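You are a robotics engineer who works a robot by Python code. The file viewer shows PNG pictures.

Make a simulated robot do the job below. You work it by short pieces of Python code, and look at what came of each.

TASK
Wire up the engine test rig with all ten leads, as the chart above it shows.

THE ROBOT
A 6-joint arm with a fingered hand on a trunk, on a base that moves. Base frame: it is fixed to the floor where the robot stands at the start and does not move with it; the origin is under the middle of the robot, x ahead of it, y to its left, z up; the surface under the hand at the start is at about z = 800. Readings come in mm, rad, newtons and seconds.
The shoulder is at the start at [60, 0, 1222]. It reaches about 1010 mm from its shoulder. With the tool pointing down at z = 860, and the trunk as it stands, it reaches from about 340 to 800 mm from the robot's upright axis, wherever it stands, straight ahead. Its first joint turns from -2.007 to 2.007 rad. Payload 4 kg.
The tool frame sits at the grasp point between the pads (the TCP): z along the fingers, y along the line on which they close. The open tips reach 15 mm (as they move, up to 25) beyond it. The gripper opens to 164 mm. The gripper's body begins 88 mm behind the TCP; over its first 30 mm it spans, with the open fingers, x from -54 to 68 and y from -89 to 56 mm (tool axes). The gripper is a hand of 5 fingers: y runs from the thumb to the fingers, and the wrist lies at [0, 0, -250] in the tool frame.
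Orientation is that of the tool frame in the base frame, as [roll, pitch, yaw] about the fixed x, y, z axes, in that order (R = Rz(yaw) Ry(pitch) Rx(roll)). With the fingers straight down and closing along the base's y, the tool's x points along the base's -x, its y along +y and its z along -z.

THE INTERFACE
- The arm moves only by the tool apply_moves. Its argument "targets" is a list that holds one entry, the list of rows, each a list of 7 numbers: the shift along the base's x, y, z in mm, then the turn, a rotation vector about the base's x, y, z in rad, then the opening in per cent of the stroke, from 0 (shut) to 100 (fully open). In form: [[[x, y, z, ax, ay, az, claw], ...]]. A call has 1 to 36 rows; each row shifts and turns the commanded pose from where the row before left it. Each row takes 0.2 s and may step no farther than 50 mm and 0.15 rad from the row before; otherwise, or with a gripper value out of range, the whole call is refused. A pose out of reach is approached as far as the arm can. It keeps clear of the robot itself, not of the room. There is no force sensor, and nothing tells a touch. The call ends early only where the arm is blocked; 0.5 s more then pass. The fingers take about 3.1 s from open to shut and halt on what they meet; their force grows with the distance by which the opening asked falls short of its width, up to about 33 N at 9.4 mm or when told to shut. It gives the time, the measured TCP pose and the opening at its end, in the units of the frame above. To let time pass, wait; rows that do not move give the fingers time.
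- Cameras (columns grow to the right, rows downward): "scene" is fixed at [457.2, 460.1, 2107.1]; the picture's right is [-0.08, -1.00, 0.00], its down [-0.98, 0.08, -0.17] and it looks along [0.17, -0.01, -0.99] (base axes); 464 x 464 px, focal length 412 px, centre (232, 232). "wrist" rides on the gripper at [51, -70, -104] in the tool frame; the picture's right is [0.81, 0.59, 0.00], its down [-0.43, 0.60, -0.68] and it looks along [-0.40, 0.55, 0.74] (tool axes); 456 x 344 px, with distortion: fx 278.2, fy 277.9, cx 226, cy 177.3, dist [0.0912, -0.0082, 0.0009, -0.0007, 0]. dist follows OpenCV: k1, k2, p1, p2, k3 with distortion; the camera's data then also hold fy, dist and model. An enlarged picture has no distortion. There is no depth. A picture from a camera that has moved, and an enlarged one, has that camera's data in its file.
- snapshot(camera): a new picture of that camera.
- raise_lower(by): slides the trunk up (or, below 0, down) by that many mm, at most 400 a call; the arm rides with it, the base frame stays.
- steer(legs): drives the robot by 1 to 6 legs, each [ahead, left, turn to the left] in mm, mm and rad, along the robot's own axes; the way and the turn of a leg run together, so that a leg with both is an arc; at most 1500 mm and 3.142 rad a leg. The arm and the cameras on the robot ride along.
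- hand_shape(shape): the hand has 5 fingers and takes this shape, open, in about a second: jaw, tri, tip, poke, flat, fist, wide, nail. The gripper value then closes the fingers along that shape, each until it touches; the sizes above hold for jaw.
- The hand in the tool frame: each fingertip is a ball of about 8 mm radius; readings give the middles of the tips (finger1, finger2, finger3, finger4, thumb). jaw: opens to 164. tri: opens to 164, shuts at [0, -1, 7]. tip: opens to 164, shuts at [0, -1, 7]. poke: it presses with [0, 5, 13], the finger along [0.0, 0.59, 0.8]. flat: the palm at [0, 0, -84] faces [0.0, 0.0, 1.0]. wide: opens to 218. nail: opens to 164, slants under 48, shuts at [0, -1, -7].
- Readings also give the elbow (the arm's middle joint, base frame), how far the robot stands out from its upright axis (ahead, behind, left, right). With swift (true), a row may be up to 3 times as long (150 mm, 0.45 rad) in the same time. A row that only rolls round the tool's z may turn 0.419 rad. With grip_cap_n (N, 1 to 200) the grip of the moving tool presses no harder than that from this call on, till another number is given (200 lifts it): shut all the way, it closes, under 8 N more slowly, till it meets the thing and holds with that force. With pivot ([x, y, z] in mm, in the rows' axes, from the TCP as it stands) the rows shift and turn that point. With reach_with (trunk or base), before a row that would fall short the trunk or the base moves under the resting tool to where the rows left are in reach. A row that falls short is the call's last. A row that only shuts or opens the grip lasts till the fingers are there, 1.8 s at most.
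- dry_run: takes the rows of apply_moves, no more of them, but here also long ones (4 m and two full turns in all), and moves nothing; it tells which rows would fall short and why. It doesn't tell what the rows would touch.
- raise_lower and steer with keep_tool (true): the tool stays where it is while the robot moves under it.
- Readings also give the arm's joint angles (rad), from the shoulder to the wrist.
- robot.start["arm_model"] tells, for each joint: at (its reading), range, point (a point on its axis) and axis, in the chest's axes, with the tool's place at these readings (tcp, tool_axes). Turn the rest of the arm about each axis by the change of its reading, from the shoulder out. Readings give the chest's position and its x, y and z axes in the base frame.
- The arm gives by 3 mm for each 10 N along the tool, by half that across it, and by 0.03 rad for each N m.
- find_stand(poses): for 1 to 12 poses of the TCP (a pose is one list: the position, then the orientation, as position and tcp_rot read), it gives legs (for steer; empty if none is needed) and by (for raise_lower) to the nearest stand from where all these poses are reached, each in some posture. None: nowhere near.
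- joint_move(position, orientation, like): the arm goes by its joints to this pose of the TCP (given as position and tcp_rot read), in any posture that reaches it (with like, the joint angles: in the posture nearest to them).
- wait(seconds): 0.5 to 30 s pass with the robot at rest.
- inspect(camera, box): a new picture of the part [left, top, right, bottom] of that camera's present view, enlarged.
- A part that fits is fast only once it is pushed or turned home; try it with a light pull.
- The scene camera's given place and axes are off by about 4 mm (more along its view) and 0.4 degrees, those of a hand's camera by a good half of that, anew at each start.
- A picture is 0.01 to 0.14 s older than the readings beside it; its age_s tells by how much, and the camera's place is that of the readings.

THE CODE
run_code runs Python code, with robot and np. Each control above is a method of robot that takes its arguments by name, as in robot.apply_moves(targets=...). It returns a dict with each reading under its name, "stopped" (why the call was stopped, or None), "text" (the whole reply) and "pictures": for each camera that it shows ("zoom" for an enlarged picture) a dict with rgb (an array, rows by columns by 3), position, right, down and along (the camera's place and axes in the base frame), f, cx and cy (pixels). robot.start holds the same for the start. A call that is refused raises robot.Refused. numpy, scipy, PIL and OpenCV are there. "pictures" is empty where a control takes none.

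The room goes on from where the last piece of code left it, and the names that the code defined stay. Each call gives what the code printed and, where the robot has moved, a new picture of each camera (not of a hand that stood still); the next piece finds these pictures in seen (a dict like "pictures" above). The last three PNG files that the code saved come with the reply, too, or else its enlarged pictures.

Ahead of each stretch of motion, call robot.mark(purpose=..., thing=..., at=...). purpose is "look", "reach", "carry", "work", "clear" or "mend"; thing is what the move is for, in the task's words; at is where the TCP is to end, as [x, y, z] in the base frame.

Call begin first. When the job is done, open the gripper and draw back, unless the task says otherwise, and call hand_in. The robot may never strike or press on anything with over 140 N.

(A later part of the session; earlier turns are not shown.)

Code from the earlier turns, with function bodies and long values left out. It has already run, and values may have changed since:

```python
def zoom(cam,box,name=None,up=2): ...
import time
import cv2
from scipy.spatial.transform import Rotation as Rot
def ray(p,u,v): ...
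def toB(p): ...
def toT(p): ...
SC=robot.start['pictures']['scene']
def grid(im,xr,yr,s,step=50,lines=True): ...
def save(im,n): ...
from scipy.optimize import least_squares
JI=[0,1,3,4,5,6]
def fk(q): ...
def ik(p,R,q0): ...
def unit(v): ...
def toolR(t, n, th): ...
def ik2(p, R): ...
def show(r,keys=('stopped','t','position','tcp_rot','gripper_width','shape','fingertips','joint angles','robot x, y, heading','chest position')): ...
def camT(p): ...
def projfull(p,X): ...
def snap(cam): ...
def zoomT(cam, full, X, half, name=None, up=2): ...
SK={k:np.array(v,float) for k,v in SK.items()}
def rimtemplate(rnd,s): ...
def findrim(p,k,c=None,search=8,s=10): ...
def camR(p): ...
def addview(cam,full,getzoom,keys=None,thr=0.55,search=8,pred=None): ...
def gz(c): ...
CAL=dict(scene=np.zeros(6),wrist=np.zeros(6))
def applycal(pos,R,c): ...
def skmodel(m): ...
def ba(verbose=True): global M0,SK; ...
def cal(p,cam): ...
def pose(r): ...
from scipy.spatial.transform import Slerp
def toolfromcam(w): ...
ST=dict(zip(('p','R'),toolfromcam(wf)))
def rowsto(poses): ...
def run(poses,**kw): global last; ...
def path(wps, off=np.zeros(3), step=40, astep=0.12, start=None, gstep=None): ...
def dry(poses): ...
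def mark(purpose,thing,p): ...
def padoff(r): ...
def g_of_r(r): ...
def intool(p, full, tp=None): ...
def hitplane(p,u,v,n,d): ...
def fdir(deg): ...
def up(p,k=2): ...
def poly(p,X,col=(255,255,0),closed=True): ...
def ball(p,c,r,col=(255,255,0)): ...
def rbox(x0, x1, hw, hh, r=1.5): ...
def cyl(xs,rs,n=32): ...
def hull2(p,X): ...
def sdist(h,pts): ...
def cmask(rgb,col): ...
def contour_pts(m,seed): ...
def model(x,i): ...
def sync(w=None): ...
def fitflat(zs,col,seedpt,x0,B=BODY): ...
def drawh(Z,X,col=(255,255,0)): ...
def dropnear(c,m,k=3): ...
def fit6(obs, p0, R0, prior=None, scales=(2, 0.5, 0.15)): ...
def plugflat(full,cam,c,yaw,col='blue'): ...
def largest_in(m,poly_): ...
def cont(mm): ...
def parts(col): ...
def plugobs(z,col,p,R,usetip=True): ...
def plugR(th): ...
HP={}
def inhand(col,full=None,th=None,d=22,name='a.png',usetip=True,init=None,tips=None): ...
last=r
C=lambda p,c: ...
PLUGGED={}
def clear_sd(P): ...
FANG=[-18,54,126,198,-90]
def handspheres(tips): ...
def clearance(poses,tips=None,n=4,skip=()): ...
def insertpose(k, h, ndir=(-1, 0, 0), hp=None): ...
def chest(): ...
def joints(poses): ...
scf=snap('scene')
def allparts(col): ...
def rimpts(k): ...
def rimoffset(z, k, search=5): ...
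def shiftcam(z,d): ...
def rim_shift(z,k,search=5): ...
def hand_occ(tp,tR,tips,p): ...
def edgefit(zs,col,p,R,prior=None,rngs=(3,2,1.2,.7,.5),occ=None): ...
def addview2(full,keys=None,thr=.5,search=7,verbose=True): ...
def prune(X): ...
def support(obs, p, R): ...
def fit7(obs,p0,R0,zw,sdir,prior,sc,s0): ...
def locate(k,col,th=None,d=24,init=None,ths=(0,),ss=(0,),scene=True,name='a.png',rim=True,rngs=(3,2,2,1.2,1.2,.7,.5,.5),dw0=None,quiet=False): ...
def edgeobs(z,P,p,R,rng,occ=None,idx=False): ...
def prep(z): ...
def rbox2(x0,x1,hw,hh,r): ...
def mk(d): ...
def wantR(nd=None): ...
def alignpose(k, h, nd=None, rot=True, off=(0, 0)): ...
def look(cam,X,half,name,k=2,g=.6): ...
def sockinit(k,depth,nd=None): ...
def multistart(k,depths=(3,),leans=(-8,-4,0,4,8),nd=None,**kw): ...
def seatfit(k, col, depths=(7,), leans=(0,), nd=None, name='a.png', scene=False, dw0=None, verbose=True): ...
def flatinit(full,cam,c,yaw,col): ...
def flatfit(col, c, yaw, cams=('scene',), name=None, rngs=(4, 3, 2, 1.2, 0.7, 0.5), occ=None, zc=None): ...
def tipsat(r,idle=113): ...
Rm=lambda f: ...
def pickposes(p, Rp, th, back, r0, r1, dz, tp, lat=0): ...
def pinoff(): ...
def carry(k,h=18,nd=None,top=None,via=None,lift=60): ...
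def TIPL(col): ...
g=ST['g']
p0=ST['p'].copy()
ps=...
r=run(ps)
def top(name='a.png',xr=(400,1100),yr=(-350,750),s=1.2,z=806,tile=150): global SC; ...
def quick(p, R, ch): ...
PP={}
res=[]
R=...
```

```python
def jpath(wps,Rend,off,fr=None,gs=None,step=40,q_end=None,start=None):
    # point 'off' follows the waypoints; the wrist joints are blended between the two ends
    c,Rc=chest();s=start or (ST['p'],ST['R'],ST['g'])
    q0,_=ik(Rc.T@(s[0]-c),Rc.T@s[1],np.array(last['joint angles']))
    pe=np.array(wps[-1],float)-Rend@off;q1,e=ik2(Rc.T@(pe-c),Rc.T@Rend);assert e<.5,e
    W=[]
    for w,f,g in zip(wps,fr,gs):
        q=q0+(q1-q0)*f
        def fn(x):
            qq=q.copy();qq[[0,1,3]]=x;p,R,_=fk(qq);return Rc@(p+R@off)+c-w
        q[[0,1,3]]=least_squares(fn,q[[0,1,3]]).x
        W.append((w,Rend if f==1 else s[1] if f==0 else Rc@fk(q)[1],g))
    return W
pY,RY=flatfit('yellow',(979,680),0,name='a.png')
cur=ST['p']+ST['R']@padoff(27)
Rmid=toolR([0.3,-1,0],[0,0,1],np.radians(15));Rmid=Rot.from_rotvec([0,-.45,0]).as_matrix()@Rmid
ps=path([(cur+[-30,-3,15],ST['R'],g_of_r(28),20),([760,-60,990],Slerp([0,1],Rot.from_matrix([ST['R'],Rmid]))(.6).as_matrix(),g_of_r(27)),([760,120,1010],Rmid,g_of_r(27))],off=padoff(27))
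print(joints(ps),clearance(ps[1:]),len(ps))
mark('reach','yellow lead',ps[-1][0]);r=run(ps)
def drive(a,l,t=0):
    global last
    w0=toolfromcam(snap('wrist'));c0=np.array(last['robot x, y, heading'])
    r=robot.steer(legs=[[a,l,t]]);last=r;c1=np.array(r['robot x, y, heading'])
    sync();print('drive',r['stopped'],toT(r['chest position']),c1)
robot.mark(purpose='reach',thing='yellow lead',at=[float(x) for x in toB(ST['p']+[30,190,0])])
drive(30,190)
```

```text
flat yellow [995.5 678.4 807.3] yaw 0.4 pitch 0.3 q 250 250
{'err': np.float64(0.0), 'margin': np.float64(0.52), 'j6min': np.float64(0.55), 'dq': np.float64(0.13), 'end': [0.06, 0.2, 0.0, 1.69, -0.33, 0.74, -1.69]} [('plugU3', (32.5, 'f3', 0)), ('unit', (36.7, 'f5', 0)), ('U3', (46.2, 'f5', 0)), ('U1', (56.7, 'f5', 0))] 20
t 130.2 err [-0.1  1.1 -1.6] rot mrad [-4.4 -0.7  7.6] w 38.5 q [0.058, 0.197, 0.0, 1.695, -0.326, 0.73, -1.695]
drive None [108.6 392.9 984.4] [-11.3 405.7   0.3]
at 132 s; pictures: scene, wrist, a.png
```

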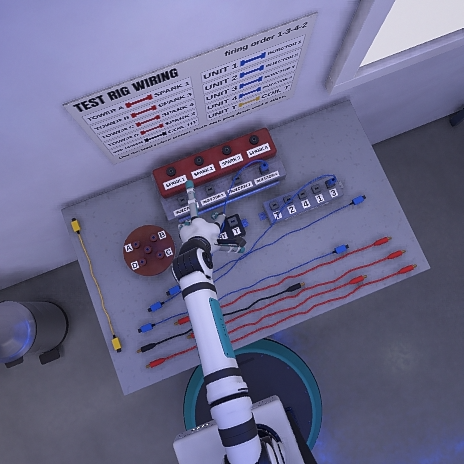

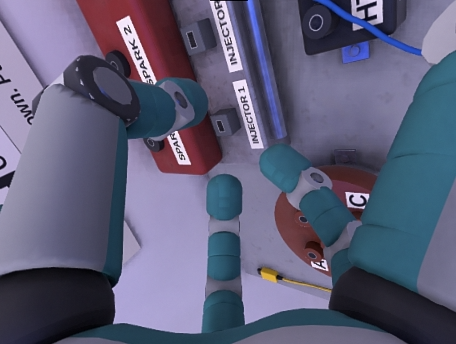

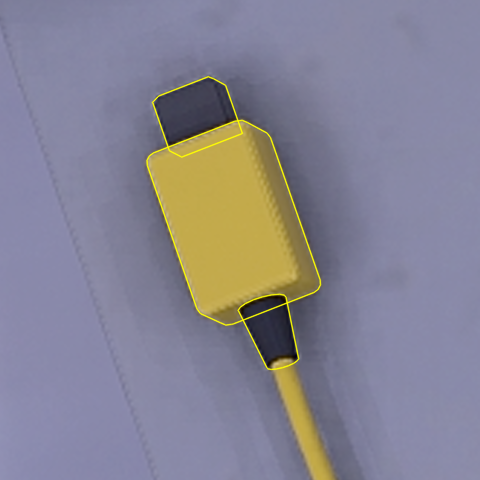

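```python
wf=snap('wrist');addview2(wf,search=5);ba(False);print(CAL['wrist'][:3],SK['UT'],SK['CT'])
def hoverpose(p,Rp,th,back,rr,h=30):
    R=toolR(Rp[:,0]*[1,1,0],[0,0,1],th);pin=p-unit(Rp[:,0]*[1,1,0])*back;pin[2]=808.5+h;return pin,R
TH=np.radians(42)
pY,RY=flatfit('yellow',(979,680),0)
pin,R=hoverpose(pY,RY,TH,41.5,27);g=g_of_r(27)
W=jpath([np.array([880,560,985.]),pin+[-8,-12,60],pin],R,padoff(27),[.6,.97,1],[g]*3)
ps=path(W,off=padoff(27),astep=.13)
J=joints(ps);print(J,clearance(ps),len(ps));assert J['margin']>.05 and J['dq']<.7
mark('reach','far plug of the yellow lead',ps[-1][0]);r=run(ps)
wf=snap('wrist');tp,tR=toolfromcam(wf);print(tp-ST['p'])
p,Rp=flatfit('yellow',(979,680),0,cams=('wrist',),name='a.png')
```

```text
{'I1': ([0.1, -0.8, -0.2], 0.77), 'S1': ([0.0, -0.6, -0.2], 0.73), 'I2': ([0.0, -0.7, 0.0], 0.67), 'S2': ([-0.1, -0.7, -0.1], 0.52), 'TA': ([-0.0, -0.4, -0.5], 0.7), 'TB': ([0.2, -0.6, -0.4], 0.62)}
[-0.7  1.5  1.1] [800.4  72.4 853. ] [797.9 212.2 865. ]
flat yellow [995.4 679.2 807.3] yaw 0.4 pitch 0.1 q 249 250
{'err': np.float64(0.0), 'margin': np.float64(0.52), 'j6min': np.float64(0.55), 'dq': np.float64(0.09), 'end': [-0.44, 0.93, 0.0, 1.04, -0.55, 0.55, -2.34]} [('table', (29.8, 'f3', 13)), ('wall', (57.8, 'f5', 13)), ('cap', (82.0, 'f2', 9)), ('TA', (89.5, 'f2', 8))] 14
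t 135.4 err [1.7 2.  1. ] rot mrad [-5.   4.4  1. ] w 38.5 q [-0.436, 0.923, 0.0, 1.04, -0.536, 0.559, -2.358]
[1.5 1.3 0.4]
flat yellow [997.2 682.7 805.7] yaw 0.3 pitch 0.0 q 195 195
at 135 s; pictures: scene, wrist, a.png
```

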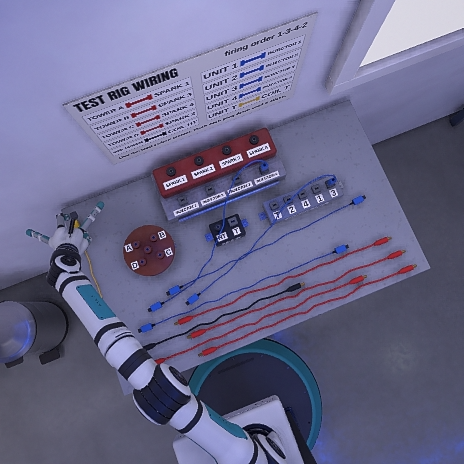

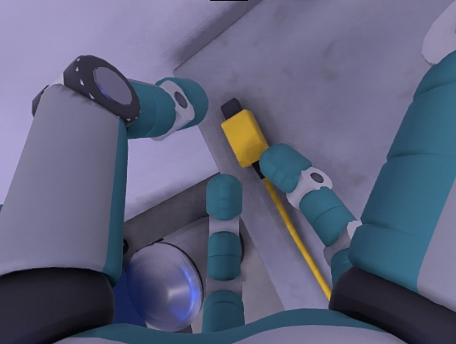

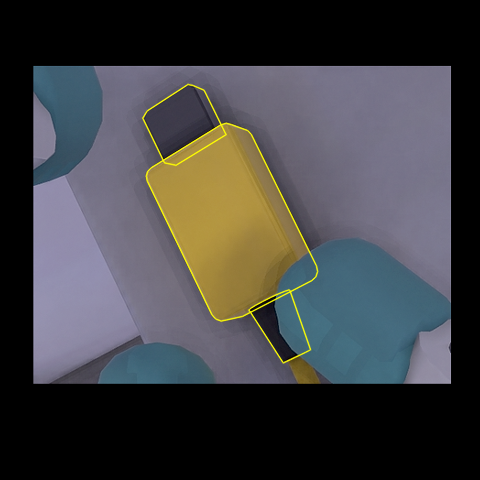

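```python
def grasp(p,Rp,tp,th,col,what,back=41.5,r0=27,r1=19.7,dz=1.0,cap=7,sq=15,extra=2.0):
    ps=pickposes(p,Rp,th,back,r0,r1,dz,tp);a,R,_=ps[-1]
    ps+=[(a-[0,0,extra*.6],R,g_of_r(sq)),(a-[0,0,extra],R,g_of_r(sq))]
    mark('reach',what,ps[-1][0]);r=run(ps,grip_cap_n=cap);show(r,('fingertips',))
    HP['col']=col;locate(None,col,th=th,d=back,scene=False,ths=(-5,2))
grasp(p,Rp,tp,TH,'yellow','far plug of the yellow lead')
```

```text
t 137.8 err [1.1 0.1 1.3] rot mrad [-3.   6.4  2.3] w 30.2 q [-0.442, 0.962, 0.0, 1.07, -0.6, 0.503, -2.279]
fingertips [[95.1, -31.2, 2.8], [9.9, 12.8, 3.7], [-10.5, 12.6, 4.7], [-95.4, -31.3, 1.9], [0.3, -18.0, 3.2]]
theta 42.3 yaw -0.3 roll 0.4 q 151/151 tips [-43.  -10.4   2.8] [-42.  10.   2.] [-20.5  -0.8  23.8] dw [-0. -0.  0.] 0
at 138 s; pictures: scene, wrist, a.png
```

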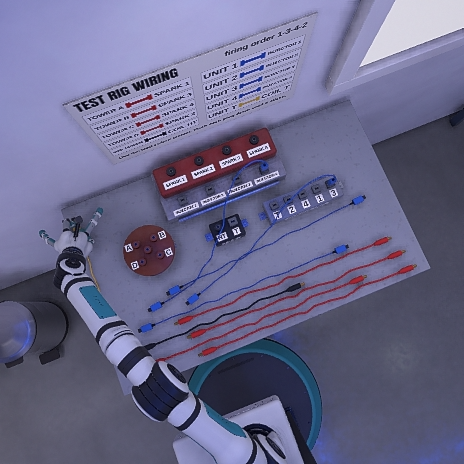

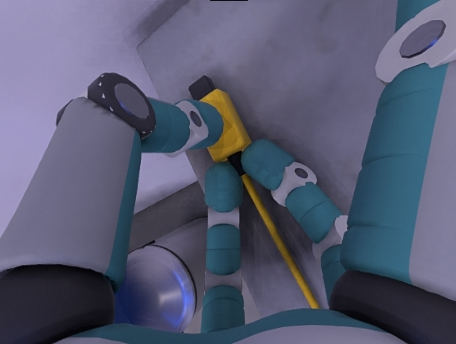

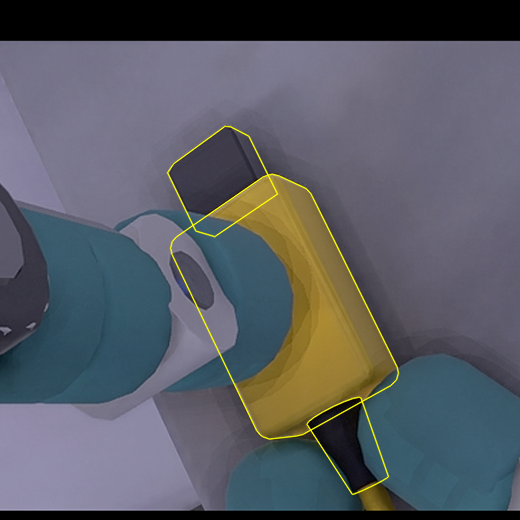

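```python
pin=pinoff();cur=ST['p']+ST['R']@pin;g=ST['g']
def Raz(a,th): a=np.radians(a);return toolR([np.cos(a),np.sin(a),0],[0,0,1],np.radians(th))
W=[(cur+[0,0,15],ST['R'],g,10),(cur+[-25,-3,70],ST['R'],g,30),([810,672,1000],Raz(0,45),g,40),([700,662,1130],Raz(0,50),g,35),([675,650,1225],Raz(0,52),g,22),
([675,590,1228],Raz(-8,52),g,15),([680,430,1228],Raz(-30,50),g,25),([672,290,1226],Raz(-48,48),g,25),([665,235,1212],Raz(-55,46),g,14)]
ps=path(W,off=pin,astep=.13)
J=joints(ps);print(J,len(ps))
```

```text
{'err': np.float64(0.0), 'margin': np.float64(0.13), 'j6min': np.float64(0.5), 'dq': np.float64(0.11), 'end': [0.02, -0.12, 0.0, 1.65, -0.68, 1.16, -2.09]} 39
at 138 s; pictures: none, as the robot has not moved
```

```python
ps=path(W[:5],off=pin,astep=.13)
mark('carry','yellow lead to UNIT T',ps[-1][0]);r=run(ps);show(r,('fingertips',))
locate(None,'yellow',scene=False,ths=(-12,-5,2))
```

```text
t 142.5 err [ 0.1 -1.8  0.7] rot mrad [1.  5.  0.5] w 18.7 q [-0.689, -0.099, 0.0, 1.634, -0.651, 0.939, -2.255]
fingertips [[112.2, -36.2, -10.4], [8.8, 12.4, 5.2], [-8.9, 12.6, 5.9], [-111.0, -36.0, -10.6], [-0.1, -16.2, 5.6]]
theta -0.0 yaw 9.6 roll -28.9 q 9/9 tips [-43.   -7.8  -5.3] [-46.1   7.7   2.6] [-16.2   4.2   1. ] dw [-0. -0.  0.] 0
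at 143 s; pictures: scene, wrist, a.png
```

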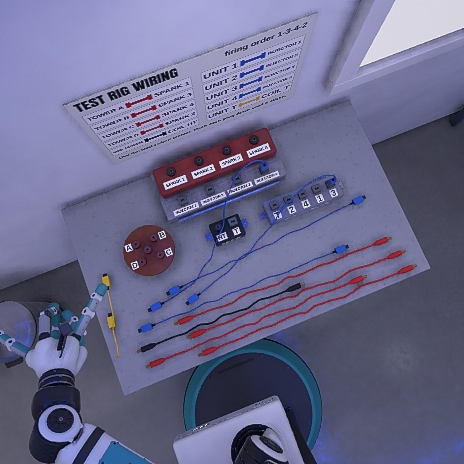

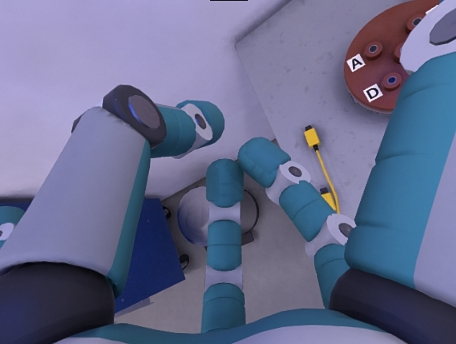

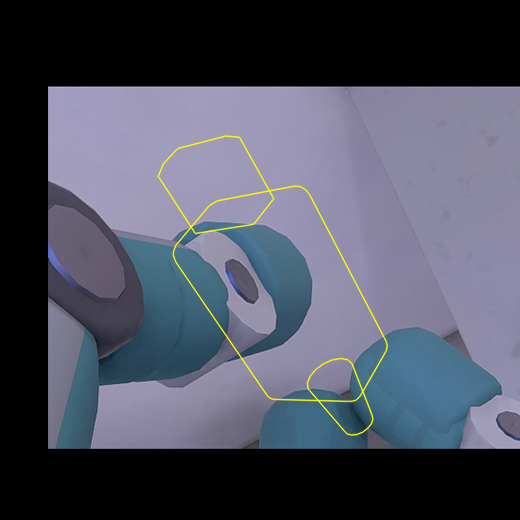

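```python
top('a.png',(480,900),(380,750),2.6,tile=90)
_=look('wrist',[720,650,806],130,'b.png',2,.8)
```

```text
at 143 s; pictures: a.png, b.png
```

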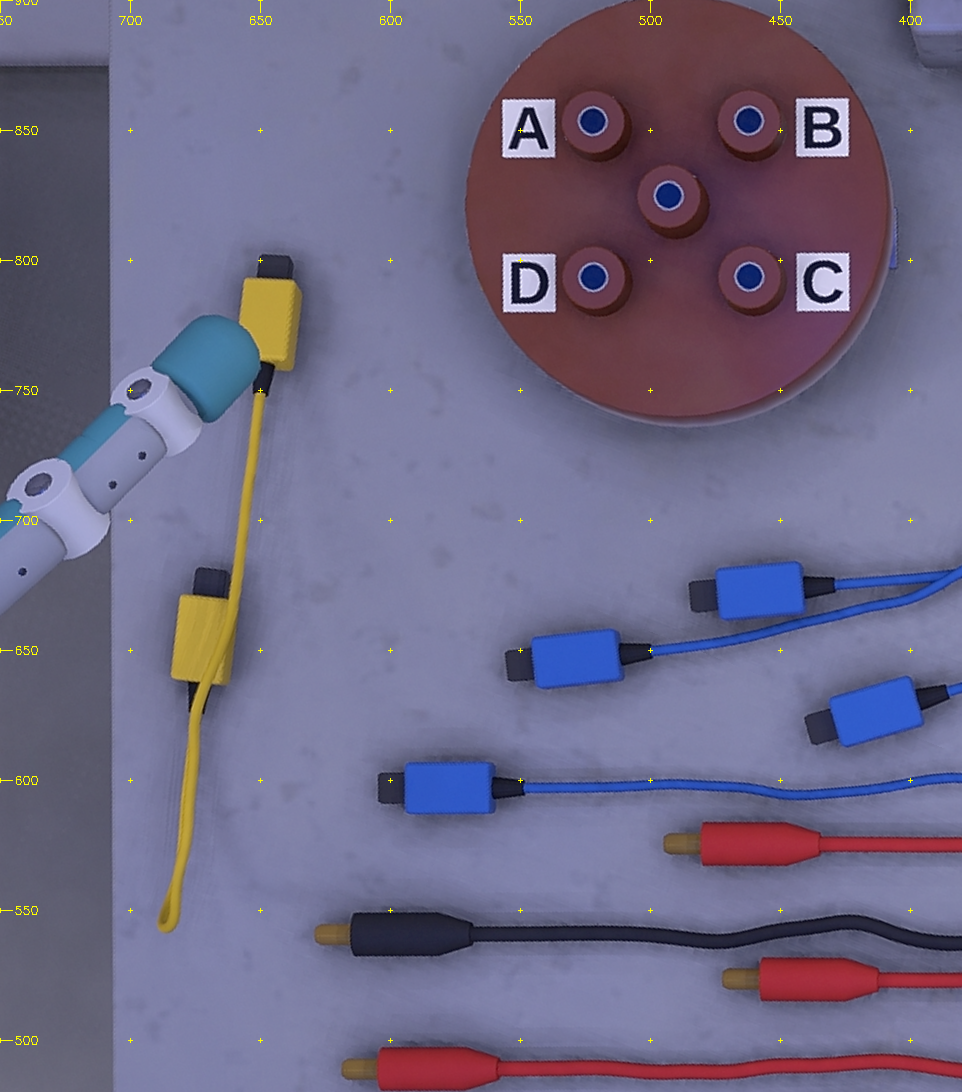

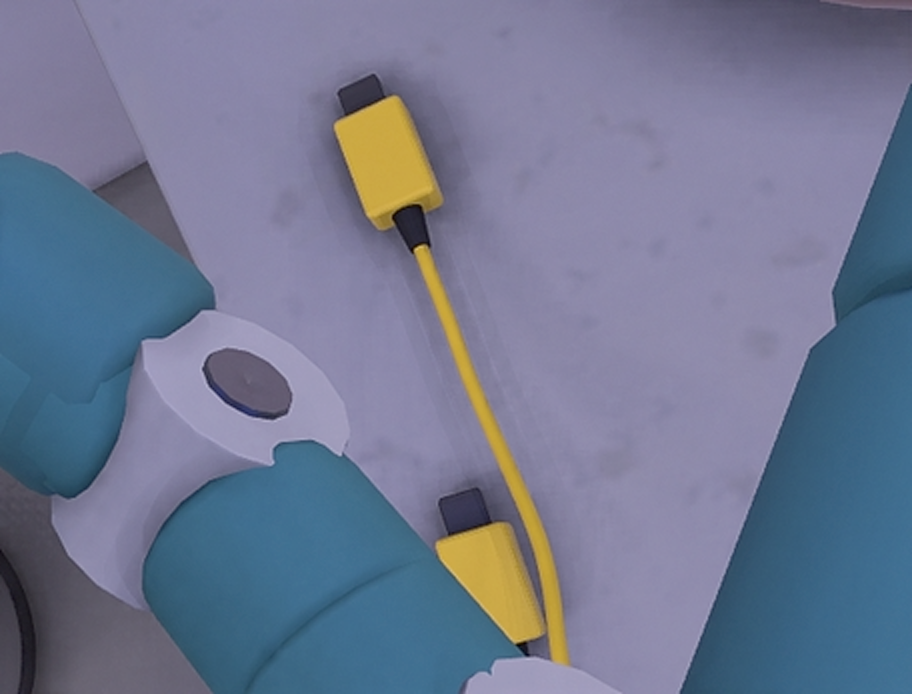

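```python
pY,RY=flatfit('yellow',(777,646),np.radians(-3),cams=('wrist',),name='b.png')
def tipsjaw(r): return [[*(r*fdir(a)[0][:2]),7] for a in FANG]
TH=np.radians(45);pin,R=hoverpose(pY,RY,TH,26,37);g=g_of_r(37)
mark('mend','far plug of the yellow lead',pin)
last=robot.hand_shape(shape='jaw');ST['g']=100
ps=path([(pin+[-15,0,120],R,g+8),(pin,R,g,22)],off=padoff(37),gstep=6)
J=joints(ps);print(J,clearance(ps[-3:],tipsjaw(37)),len(ps));assert J['margin']>.05 and J['dq']<.7
r=run(ps);show(r,('fingertips',))
wf=snap('wrist');tp,tR=toolfromcam(wf);print(tp-ST['p'])
p,Rp=flatfit('yellow',pY[:2]-16.5*RY[:2,0],np.arctan2(RY[1,0],RY[0,0]),cams=('wrist',),name='a.png')
```

```text
flat yellow [794.5 645.8 807.5] yaw -4.6 pitch 0.4 q 217 222
{'err': np.float64(0.0), 'margin': np.float64(0.23), 'j6min': np.float64(0.45), 'dq': np.float64(0.09), 'end': [-0.56, 0.46, 0.0, 1.84, -1.24, 0.45, -1.46]} [('table', (30.5, 'f2', 2)), ('cap', (35.2, 'f1', 2)), ('TD', (60.3, 'f1', 2)), ('TA', (82.4, 'f1', 2))] 16
t 147.9 err [2.4 0.6 1.6] rot mrad [ 0.2  2.8 -1.5] w 59.1 q [-0.557, 0.456, 0.0, 1.843, -1.232, 0.456, -1.47]
fingertips [[33.2, -11.6, 5.7], [20.7, 29.2, 6.7], [-21.5, 28.7, 6.7], [-33.9, -11.4, 6.4], [0.2, -36.9, 6.7]]
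[ 0.6 -0.8  1.1]
flat yellow [790.7 646.  808.3] yaw -5.3 pitch 0.6 q 169 169
at 148 s; pictures: scene, wrist, b.png, a.png
```

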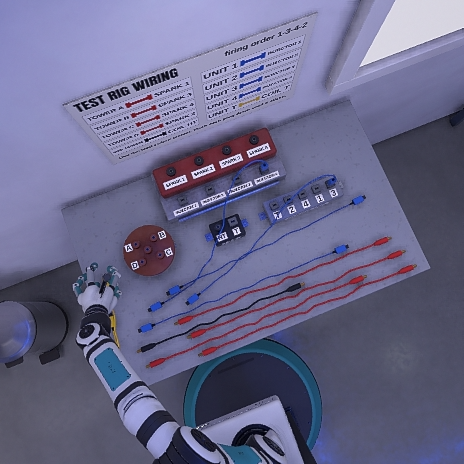

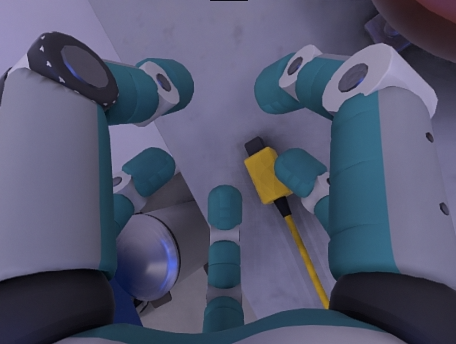

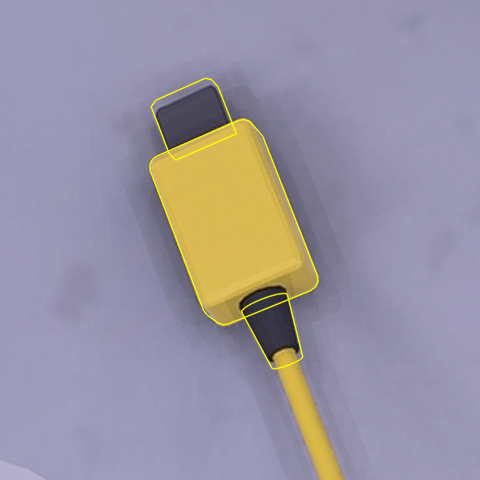

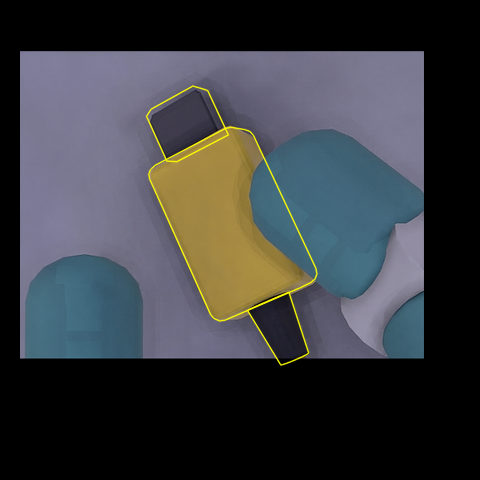

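```python
tp,tR=toolfromcam(wf)
best=None
for pit in (0,8,16):
    R0=Rp@Rot.from_euler('y',pit,degrees=True).as_matrix()
    HP['col']='yellow'
    zw=cal(zoomT('wrist',cal(wf,'wrist'),p-16*Rp[:,0],45),'wrist');pp,RR=p.copy(),R0
    for rng in (3,2,2,1.2,.7,.5):
        obs=edgeobs(zw,allparts('yellow'),pp,RR,rng);pp,RR,ds,q,n=fit7(obs,pp,RR,None,np.zeros(3),lambda a,b:np.array([(a[2]-807.3)*.1,b[2,1]*5,0]),rng/3,0)
    print(pit,pp,Rot.from_matrix(RR).as_euler('ZYX',degrees=True),q,n)
    if best is None or q>best[0]: best=(q,pp,RR)
q,pp,RR=best;Z=up(zw)
for X in allparts('yellow'): drawh(Z,X@RR.T+pp)
save(Z['rgb'],'a.png')
```

```text
0 [790.4 646.6 806.4] [-3.1  8.4  0.2] 195 195
8 [790.4 646.6 806.4] [-3.1  8.4  0.1] 196 196
16 [790.4 646.6 806.4] [-3.1  8.4  0.2] 197 197
at 148 s; pictures: a.png
```

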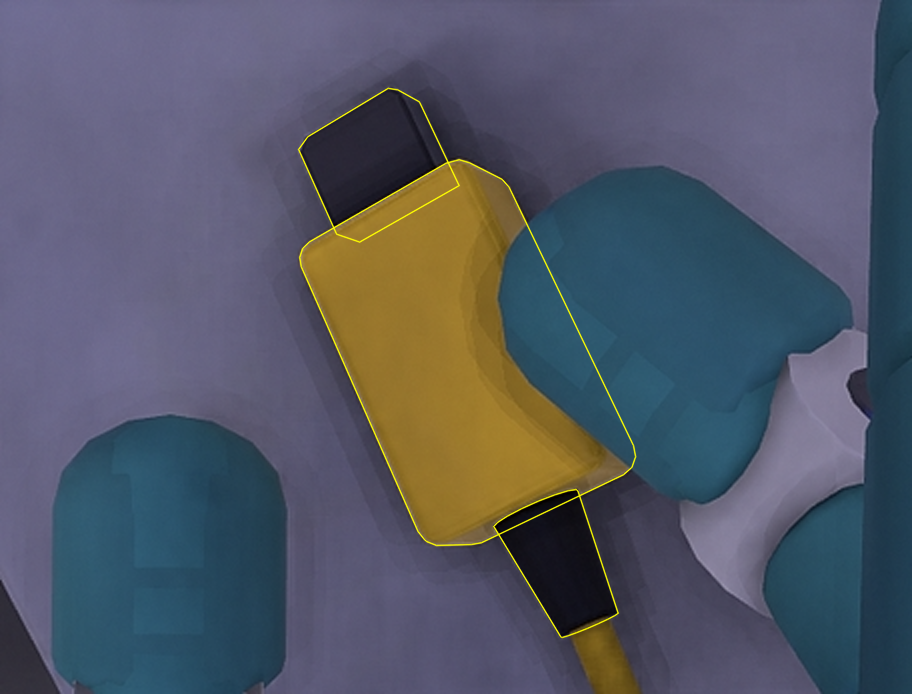

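```python
def grasp(p,Rp,tp,th,col,what,back=26,r0=37,r1=29.5,dz=1.3,cap=8,extra=2.5,lift=12,fit=True):
    ps=pickposes(p,Rp,th,back,r0,r1,dz,tp);a,R,_=ps[-1]
    ps+=[(a-[0,0,extra*.6],R,g_of_r(r1-3)),(a-[0,0,extra],R,0),(a-[0,0,extra],R,0)]
    mark('reach',what,ps[-1][0]);r=run(ps,grip_cap_n=cap);show(r,('fingertips',))
    HP['col']=col
    if lift:
        ps=[(a+[0,0,lift*.3],R,0),(a+[0,0,lift],R,0)];mark('carry',what,ps[-1][0]);r=run(ps);show(r,('fingertips',))
    if fit: locate(None,col,th=th,d=back,scene=False,ths=(-8,0,8))
grasp(pp,RR,tp,TH,'yellow','far plug of the yellow lead')
```

```text
t 150.6 err [ 0.6 -0.3 -0.7] rot mrad [-4.8  3.1 -0.9] w 40.4 q [-0.562, 0.506, 0.0, 1.888, -1.429, 0.419, -1.271]
fingertips [[19.2, -6.4, 2.5], [17.2, 17.1, 4.0], [-15.4, 16.9, 3.1], [-17.3, -5.5, 1.9], [0.2, -21.2, 2.4]]
t 151.5 err [0.9 0.6 0.4] rot mrad [-4.8  3.1 -0.9] w 40.4 q [-0.562, 0.48, 0.0, 1.883, -1.36, 0.424, -1.347]
fingertips [[19.2, -6.4, 2.5], [17.2, 17.1, 4.0], [-15.7, 16.9, 4.0], [-17.3, -5.5, 1.9], [0.2, -21.2, 2.4]]
theta 58.7 yaw 0.1 roll -0.1 q 125/126 tips [-26.7 -17.8  -2.3] [-26.6  15.1  -2.1] [-8.1 -0.8 31.3] dw [-0. -0.  0.] 0
at 152 s; pictures: scene, wrist, a.png
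```

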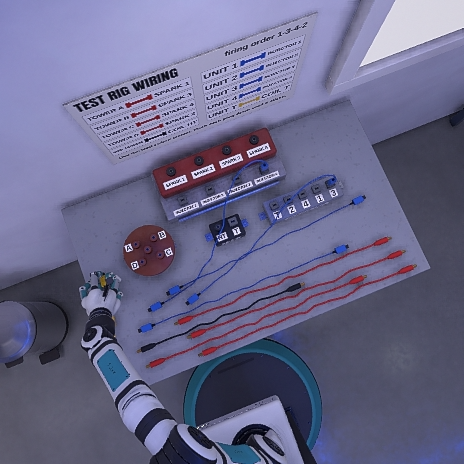

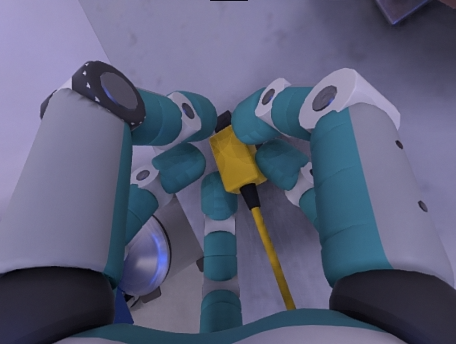

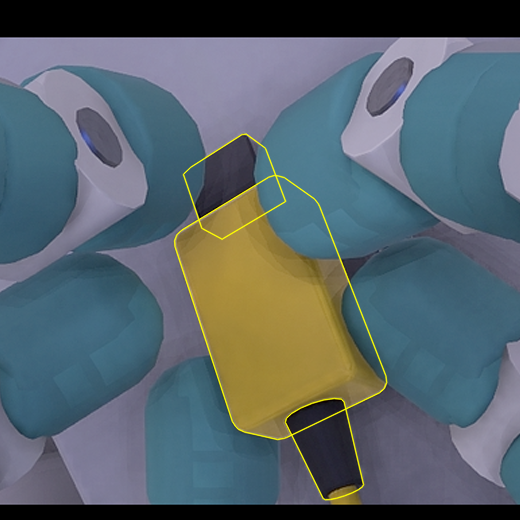

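```python
pin=pinoff();cur=ST['p']+ST['R']@pin;g=0
Rins=wantR()@HP['R'].T
Rm=Rot.from_euler('z',20,degrees=True).as_matrix()@Rot.from_euler('x',-22,degrees=True).as_matrix()@Rins
print((Rm@HP['R'])[:,0])
W=jpath([cur+[-3,-2,35],np.array([745,635,960.]),np.array([715,630,1060.]),np.array([705,625,1180.])],Rm,pin,[0.03,.55,.95,1],[0]*4)
W=[W[0]+(20,),W[1],W[2]+(30,),W[3]+(25,)]
ps=path(W,off=pin,astep=.14);J=joints(ps);print(J,len(ps),clearance(ps[2:]))
for p_,R_,_ in ps[::3]: print(p_+R_@pin,(R_@HP['R'])[:,0].round(2).tolist(),(R_@HP['R'])[:,2].round(2).tolist())
```

```text
[ 0.1 -0.4 -0.9]
{'err': np.float64(0.0), 'margin': np.float64(0.28), 'j6min': np.float64(0.43), 'dq': np.float64(0.09), 'end': [-0.61, 0.03, 0.0, 1.55, -0.51, 1.13, 0.26]} 25 [('cap', (52.0, 'f1', 0)), ('table', (55.6, 'f2', 0)), ('TD', (70.7, 'f1', 0)), ('TA', (101.6, 'f1', 0))]
[765.7 647.4 835. ] [0.97, -0.07, -0.23] [0.23, -0.03, 0.97]
[760.3 644.1 877.5] [0.95, -0.24, -0.21] [0.15, -0.24, 0.96]
[754.6 640.7 908.3] [0.83, -0.48, -0.27] [0.0, -0.49, 0.87]
[748.9 637.3 939.2] [0.66, -0.65, -0.38] [-0.21, -0.65, 0.73]
[741.1 634.3 973. ] [0.45, -0.72, -0.53] [-0.45, -0.69, 0.56]
[ 729.   632.3 1013.3] [0.23, -0.68, -0.69] [-0.68, -0.62, 0.39]
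[ 717.   630.3 1053.9] [0.05, -0.55, -0.84] [-0.86, -0.45, 0.23]
[ 710.   627.5 1120.2] [0.08, -0.43, -0.9] [-0.92, -0.38, 0.11]
[ 705.  625. 1180.] [0.13, -0.35, -0.93] [-0.94, -0.34, 0.0]
at 152 s; pictures: none, as the robot has not moved
```

```python
mark('carry','yellow lead to UNIT T',ps[-1][0]);r=run(ps);show(r,('fingertips',))
locate(None,'yellow',scene=False,ths=(-20,-10,0))
_=look('scene',[690,640,950],200,'b.png',2,.8)
```

```text
t 157.5 err [ 2.1  0.2 -0.1] rot mrad [ 0.7 -1.7  4.5] w 40.4 q [-0.607, 0.028, 0.0, 1.546, -0.506, 1.124, 0.251]
fingertips [[19.2, -6.4, 2.5], [16.3, 15.9, 3.0], [-15.7, 16.9, 4.0], [-17.3, -5.5, 1.9], [0.2, -21.2, 2.4]]
theta 52.5 yaw -1.7 roll -1.3 q 136/137 tips [-27.7 -16.9  -1.1] [-26.6  15.1  -1.8] [-5.1 -2.2 29. ] dw [-0.  0.  0.] 0
at 159 s; pictures: scene, wrist, a.png, b.png
```

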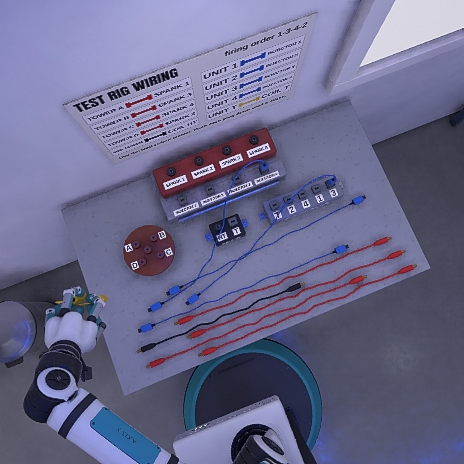

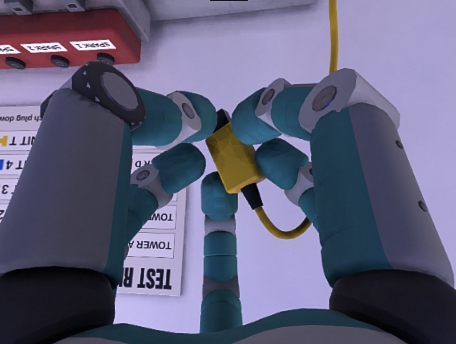

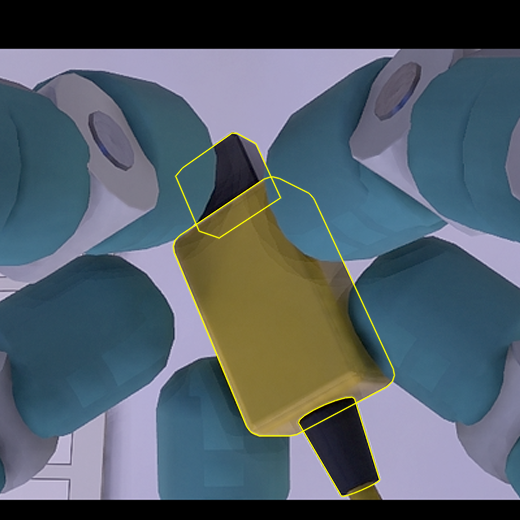

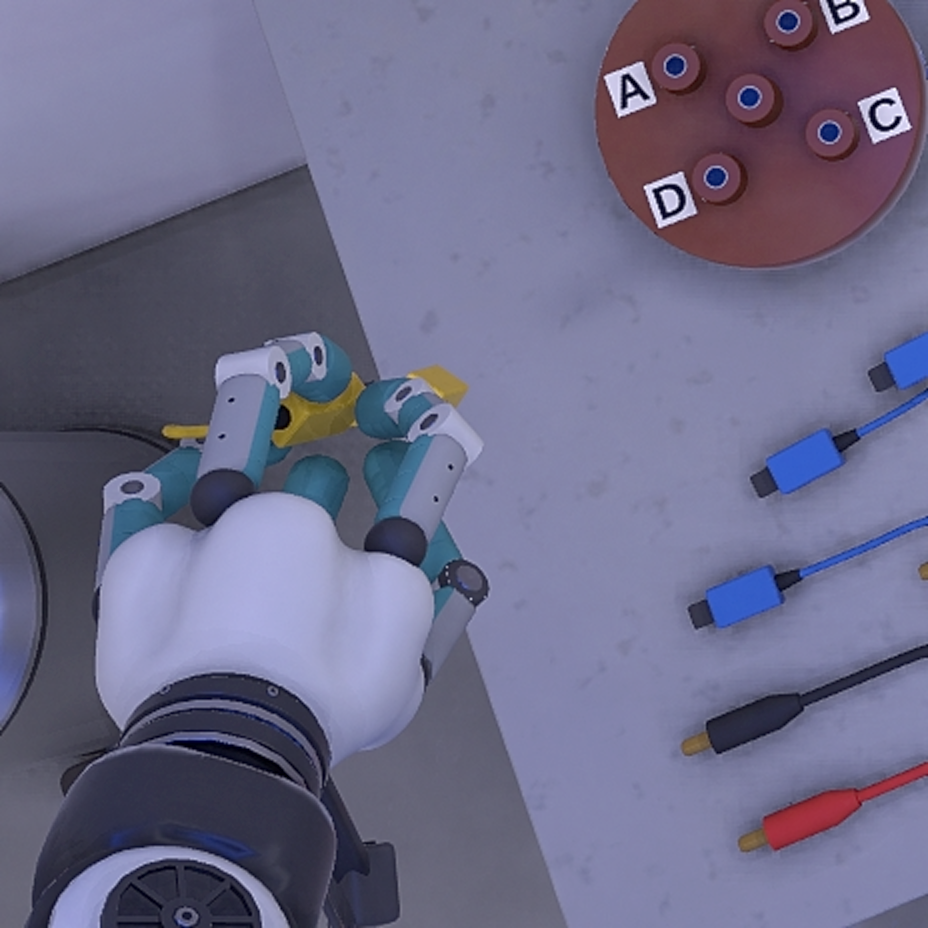

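```python
zs=_;w=cal(snap('wrist'),'wrist');o,d=ray(w,332.5,15);nn=unit(np.cross(d,[0,0,1]))
Nb=hitplane(zs,455,385,nn,nn@o);pin=pinoff();cur=ST['p']+ST['R']@pin;print(Nb,cur)
```

```text
[746.7 679.4 789.4] [ 704.4  624.4 1180.3]
at 162 s; pictures: none, as the robot has not moved
```

```python
ims=[]
for i in range(4):
    z=cal(zoomT('scene',cal(scf,'scene'),[720,660,860],60),'scene');ims.append(np.clip((z['rgb']/255.)**.8*255,0,255).astype(np.uint8)[80:380,80:380])
    w=cal(snap('wrist'),'wrist');m=cmask(w['rgb'],'yellow');print([np.where(m[r_,300:380])[0].mean()+300 for r_ in (3,40,65)]);time.sleep(.3)
save(cv2.resize(np.hstack(ims),None,fx=1.3,fy=1.3),'a.png');print(w['position'])
```

```text
[np.float64(346.5), np.float64(343.5), np.float64(339.5)]
[np.float64(327.5), np.float64(327.5), np.float64(326.0)]
[np.float64(336.5), np.float64(335.5), np.float64(332.0)]
[np.float64(335.5), np.float64(334.0), np.float64(331.5)]
[ 565.2  639.5 1204.7]
at 167 s; pictures: a.png
```

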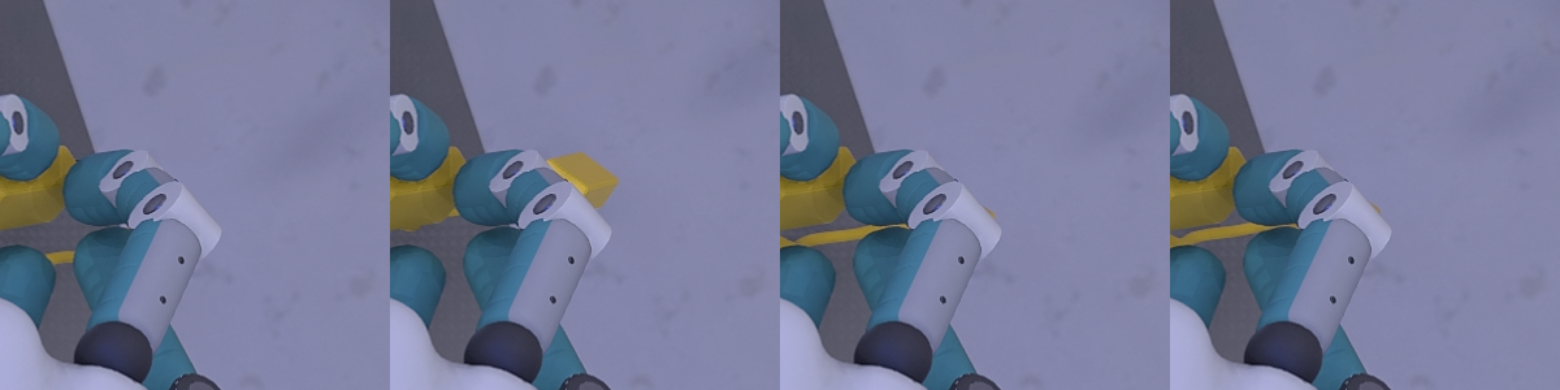

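```python
pin=pinoff();Rins=wantR()@HP['R'].T;Rm=ST['R'];S_=Slerp([0,1],Rot.from_matrix([Rm,Rins]));Rf=lambda f:S_(f).as_matrix()
tgt=SK['UT']+[0,0,22+11]-Rins@HP['p']+Rins@pin
W=[([688,590,1182],Rm,0,16),([675,430,1184],Rf(.2),0,30),([650,230,1175],Rf(.4),0,30),([640,150,1150],Rf(.5),0,20),([640,110,1115],Rf(.5),0,16),([660,35,1065],Rf(.6),0,25),([725,20,990],Rf(.85),0,30),(tgt+[-8,-3,22],Rins,0,30),(tgt,Rins,0,15)]
ps=path(W,off=pin);J=joints(ps);print(J,len(ps),clearance(ps[-8:]))
```

```text
{'err': np.float64(0.0), 'margin': np.float64(0.01), 'j6min': np.float64(0.59), 'dq': np.float64(0.1), 'end': [0.59, 0.49, 0.0, 1.62, 0.69, 0.59, -1.07]} 36 [('UT', (33.8, 'f5', 7)), ('U2', (43.9, 'f4', 7)), ('unit', (45.1, 'f5', 7)), ('U4', (68.5, 'f4', 7))]
at 167 s; pictures: none, as the robot has not moved
```

```python
def jlist(ps,every=3):
    c,Rc=chest();q=np.array(last['joint angles'])
    for i,(p,R,g) in enumerate(ps):
        q,e=ik(Rc.T@(p-c),Rc.T@R,q)
        if i%every==0: print(i,q[JI].round(2).tolist(),round(e,1))
jlist(ps,4)
W=[([692,590,1180],Rf(.1),0,16),([690,430,1175],Rf(.6),0,30),([660,230,1168],Rf(.8),0,30),([645,150,1148],Rf(.8),0,20),([642,110,1115],Rf(.8),0,16),([660,35,1065],Rf(.85),0,25),([725,20,990],Rf(.95),0,30),(tgt+[-8,-3,22],Rins,0,30),(tgt,Rins,0,15)]
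ps=path(W,off=pin);J=joints(ps);print(J,len(ps))
if J['margin']>.03:
    mark('carry','yellow lead to UNIT T',ps[-1][0]);r=run(ps);show(r,('fingertips',))
    locate('UT','yellow',ths=(-8,0))
```

```text
0 [-0.6, 0.01, 1.57, -0.5, 1.12, 0.25] 0.0
4 [-0.44, -0.16, 1.73, -0.42, 1.05, 0.12] 0.0
8 [-0.13, -0.28, 1.84, -0.2, 0.96, -0.17] 0.0
12 [0.22, -0.3, 1.87, 0.08, 0.93, -0.56] 0.0
16 [0.51, -0.23, 1.84, 0.3, 0.95, -0.87] 0.0
20 [0.66, -0.14, 1.83, 0.42, 0.93, -1.05] 0.0
24 [0.76, 0.01, 1.79, 0.52, 0.89, -1.2] 0.0
28 [0.77, 0.24, 1.69, 0.6, 0.8, -1.21] 0.0
32 [0.64, 0.42, 1.63, 0.66, 0.66, -1.08] 0.0
{'err': np.float64(0.0), 'margin': np.float64(0.04), 'j6min': np.float64(0.59), 'dq': np.float64(0.1), 'end': [0.59, 0.49, 0.0, 1.62, 0.69, 0.59, -1.07]} 35
t 175.3 err [0.7 0.9 0.6] rot mrad [0.2 0.6 0.2] w 40.4 q [0.588, 0.485, 0.0, 1.621, 0.691, 0.588, -1.07]
fingertips [[19.2, -6.4, 2.5], [16.3, 15.9, 3.0], [-15.7, 16.9, 4.0], [-17.3, -5.5, 1.9], [0.2, -21.2, 2.4]]
theta 43.8 yaw -2.4 roll -1.3 q 188/190 tips [-27.9 -16.8  -0.7] [-26.6  15.2  -1.4] [-0.9 -2.4 25.8] dw [ 1.3 -1.   1.9] 0.78
  tip-sock [-3.7 -1.1 24. ] lean [-8.8 -0.5] twist 0.4 pin-sock [ 3.   0.  60.9]
at 176 s; pictures: scene, wrist, a.png
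```

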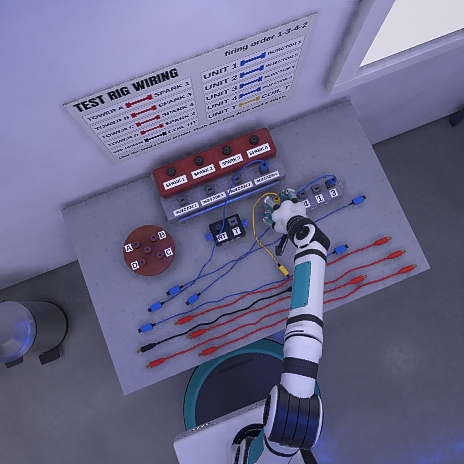

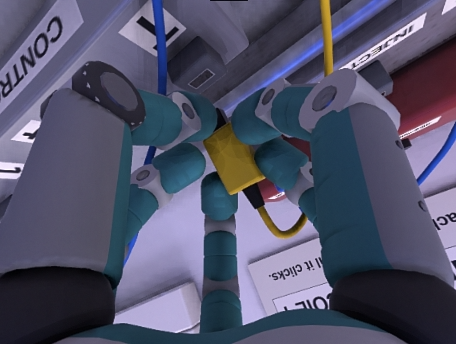

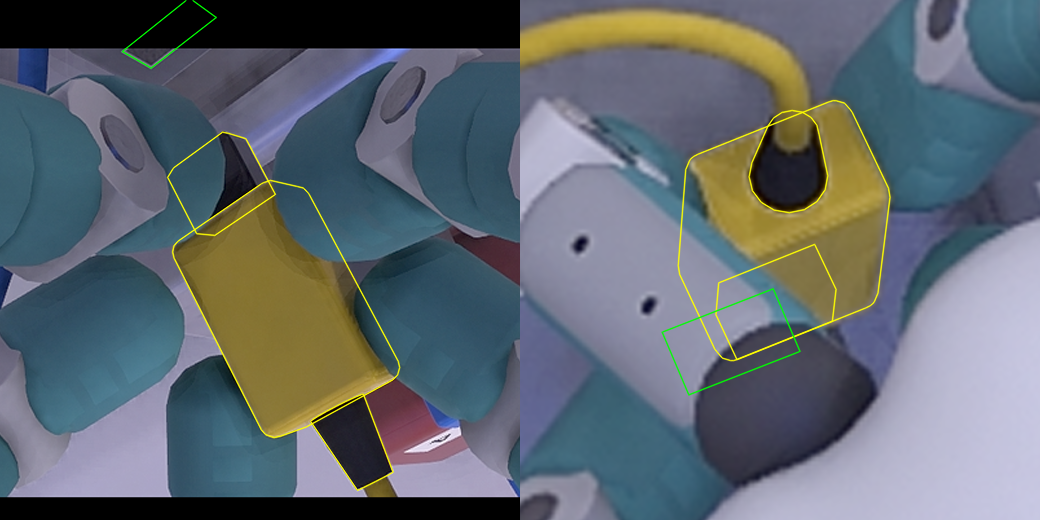

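```python
def approach(k,col,h=2,nd=None,scene=True,what=None,rot=True):
    p1,R1=alignpose(k,h,nd,rot);g=ST['g']
    ps=path([(p1+[0,0,6],R1,g,10),(p1,R1,g,4)],astep=.07)
    c=clearance(ps[-1:]+[(p1-[0,0,h+8],R1,g)]);print(c,joints(ps))
    mark('carry',what or col+' plug to '+k,p1);run(ps);locate(k,col,scene=scene)
approach('UT','yellow',what='yellow plug to UNIT T')
```

```text
[('unit', (6.6, 'f5', 1)), ('UT', (7.3, 'f4', 1)), ('U2', (15.9, 'f4', 1)), ('table', (44.6, 'f5', 1))] {'err': np.float64(0.0), 'margin': np.float64(0.8), 'j6min': np.float64(0.49), 'dq': np.float64(0.19), 'end': [0.62, 0.5, 0.0, 1.74, 1.18, 0.49, -1.56]}
t 177.4 err [ 2.1 -0.7  0.2] rot mrad [-1.   1.4  5.2] w 33.1 q [0.62, 0.497, 0.0, 1.74, 1.166, 0.499, -1.552]
theta 45.8 yaw -1.8 roll -1.4 q 125/146 tips [-28.2 -16.4  -2.4] [-26.4  16.2  -1.5] [-6.7 -1.5 21.3] dw [-0.3  0.1  0.1] 0.2
  tip-sock [ 0.2  1.5 -1. ] lean [2.  0.5] twist 0.4 pin-sock [ 0.8  1.3 36.6]
at 178 s; pictures: scene, wrist, a.png
```

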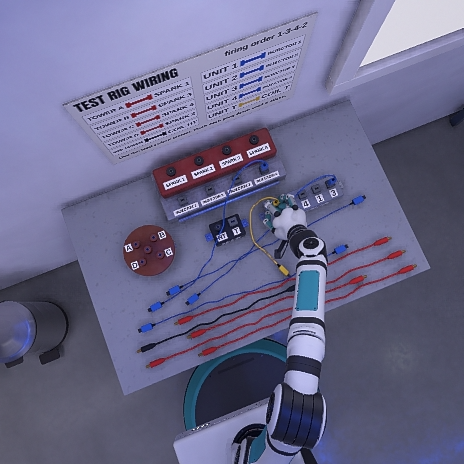

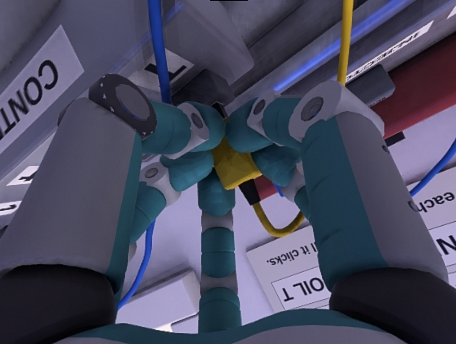

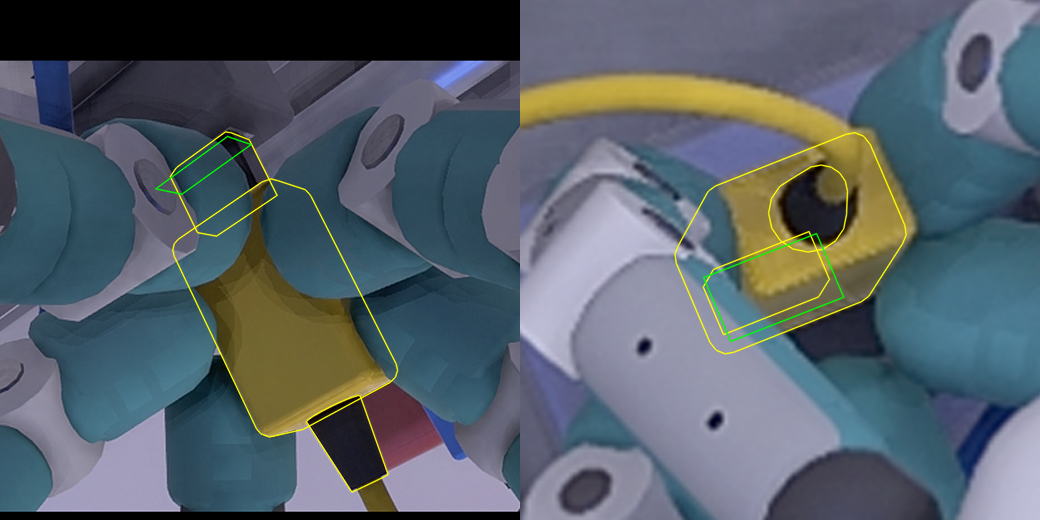

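```python
show(last,('fingertips',))
_=look('wrist',SK['UT']+[0,0,3],16,'b.png',2,.5)
locate('UT','yellow',rngs=(1.5,1,.7,.5),rim=False,dw0=np.array([.5,-.5,.5]),ss=(-1,0,1))
```

```text
fingertips [[14.6, -4.3, 2.1], [16.2, 14.6, 3.9], [-16.4, 14.0, 4.4], [-15.2, -5.1, 1.8], [0.1, -16.7, 2.7]]
theta 45.7 yaw -0.7 roll -2.3 q 132/160 tips [-29.8 -17.1  -0.6] [-28.6  15.4   0.8] [-8.6 -2.2 23.2] dw [-1.   0.1  1.1] 0
  tip-sock [ 0.2  1.6 -1. ] lean [1.8 1.5] twist 1.2 pin-sock [-1.2  1.3 38.5]
at 181 s; pictures: b.png, a.png
```

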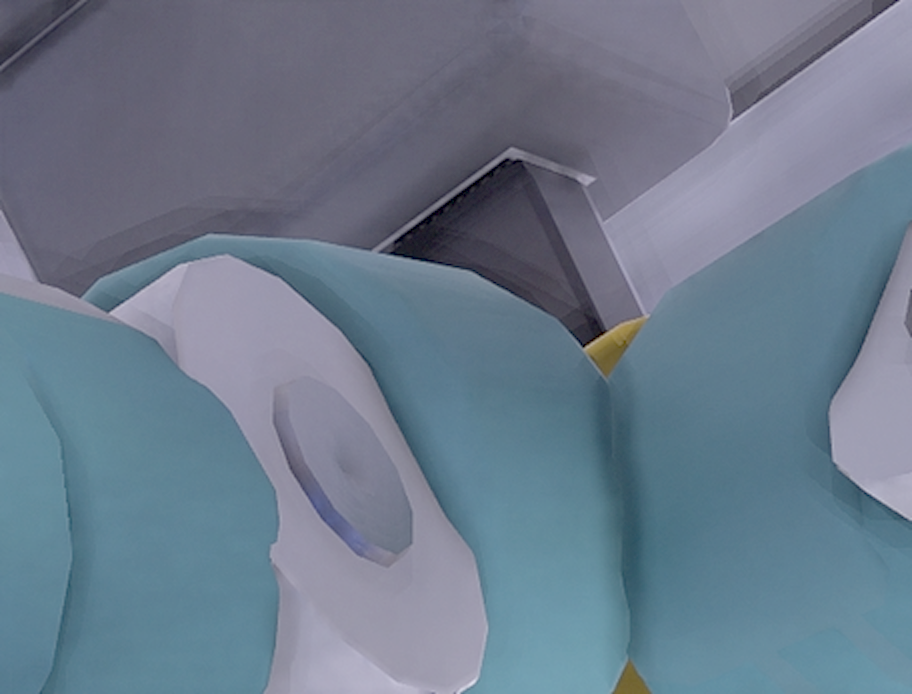

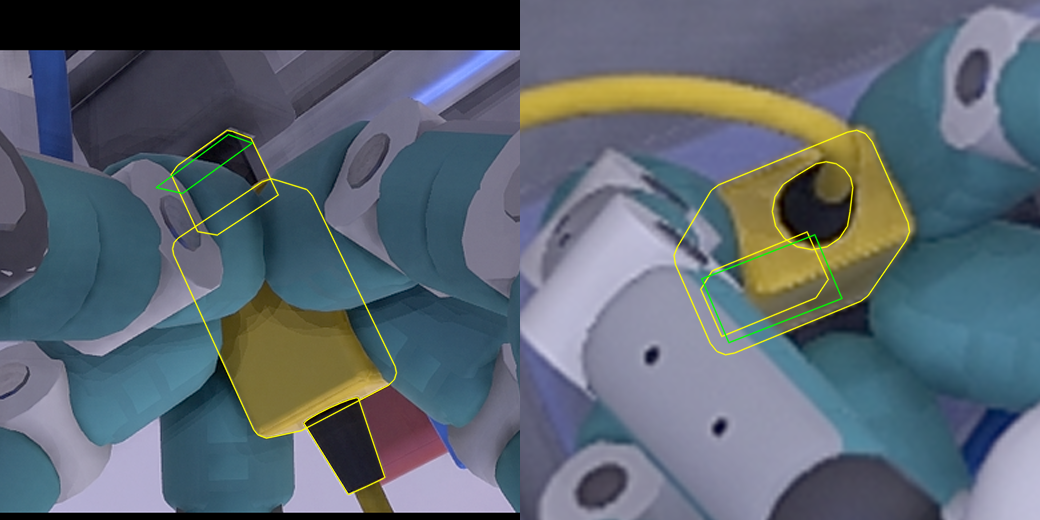

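```python
p0=ST['p'].copy();R=ST['R']
ps=[(p0+[.5*d/7,-.5*d/7,-d],R,0) for d in (2,4,5.5,7)]
mark('work','yellow plug into UNIT T',ps[-1][0])
r=run(ps,grip_cap_n=12);show(r,('fingertips',))
seatfit('UT','yellow',depths=(3,6,9),leans=(-3,3),scene=True);
_=look('wrist',SK['UT']+[0,0,3],16,'b.png',1,.5)
```

```text
t 182.2 err [-1.  -0.4  3.5] rot mrad [-1.   2.4  2.3] w 21.2 q [0.62, 0.501, 0.0, 1.745, 1.185, 0.494, -1.573]
fingertips [[12.0, -3.0, 3.2], [14.3, 10.7, 5.2], [-15.0, 10.9, 5.4], [-12.6, -4.3, 4.1], [-0.8, -9.1, 2.0]]
depth 7.1 of 11; top leans X -3.9 Y -1.1 twist 0.2; mouth off [-0.1  0.2] q 132 151 rim 0.26 [0. 0. 0.] tips-sock [-3.  14.6 30.2] [ -3.2 -14.7  29. ]
at 184 s; pictures: scene, wrist, a.png, b.png
```

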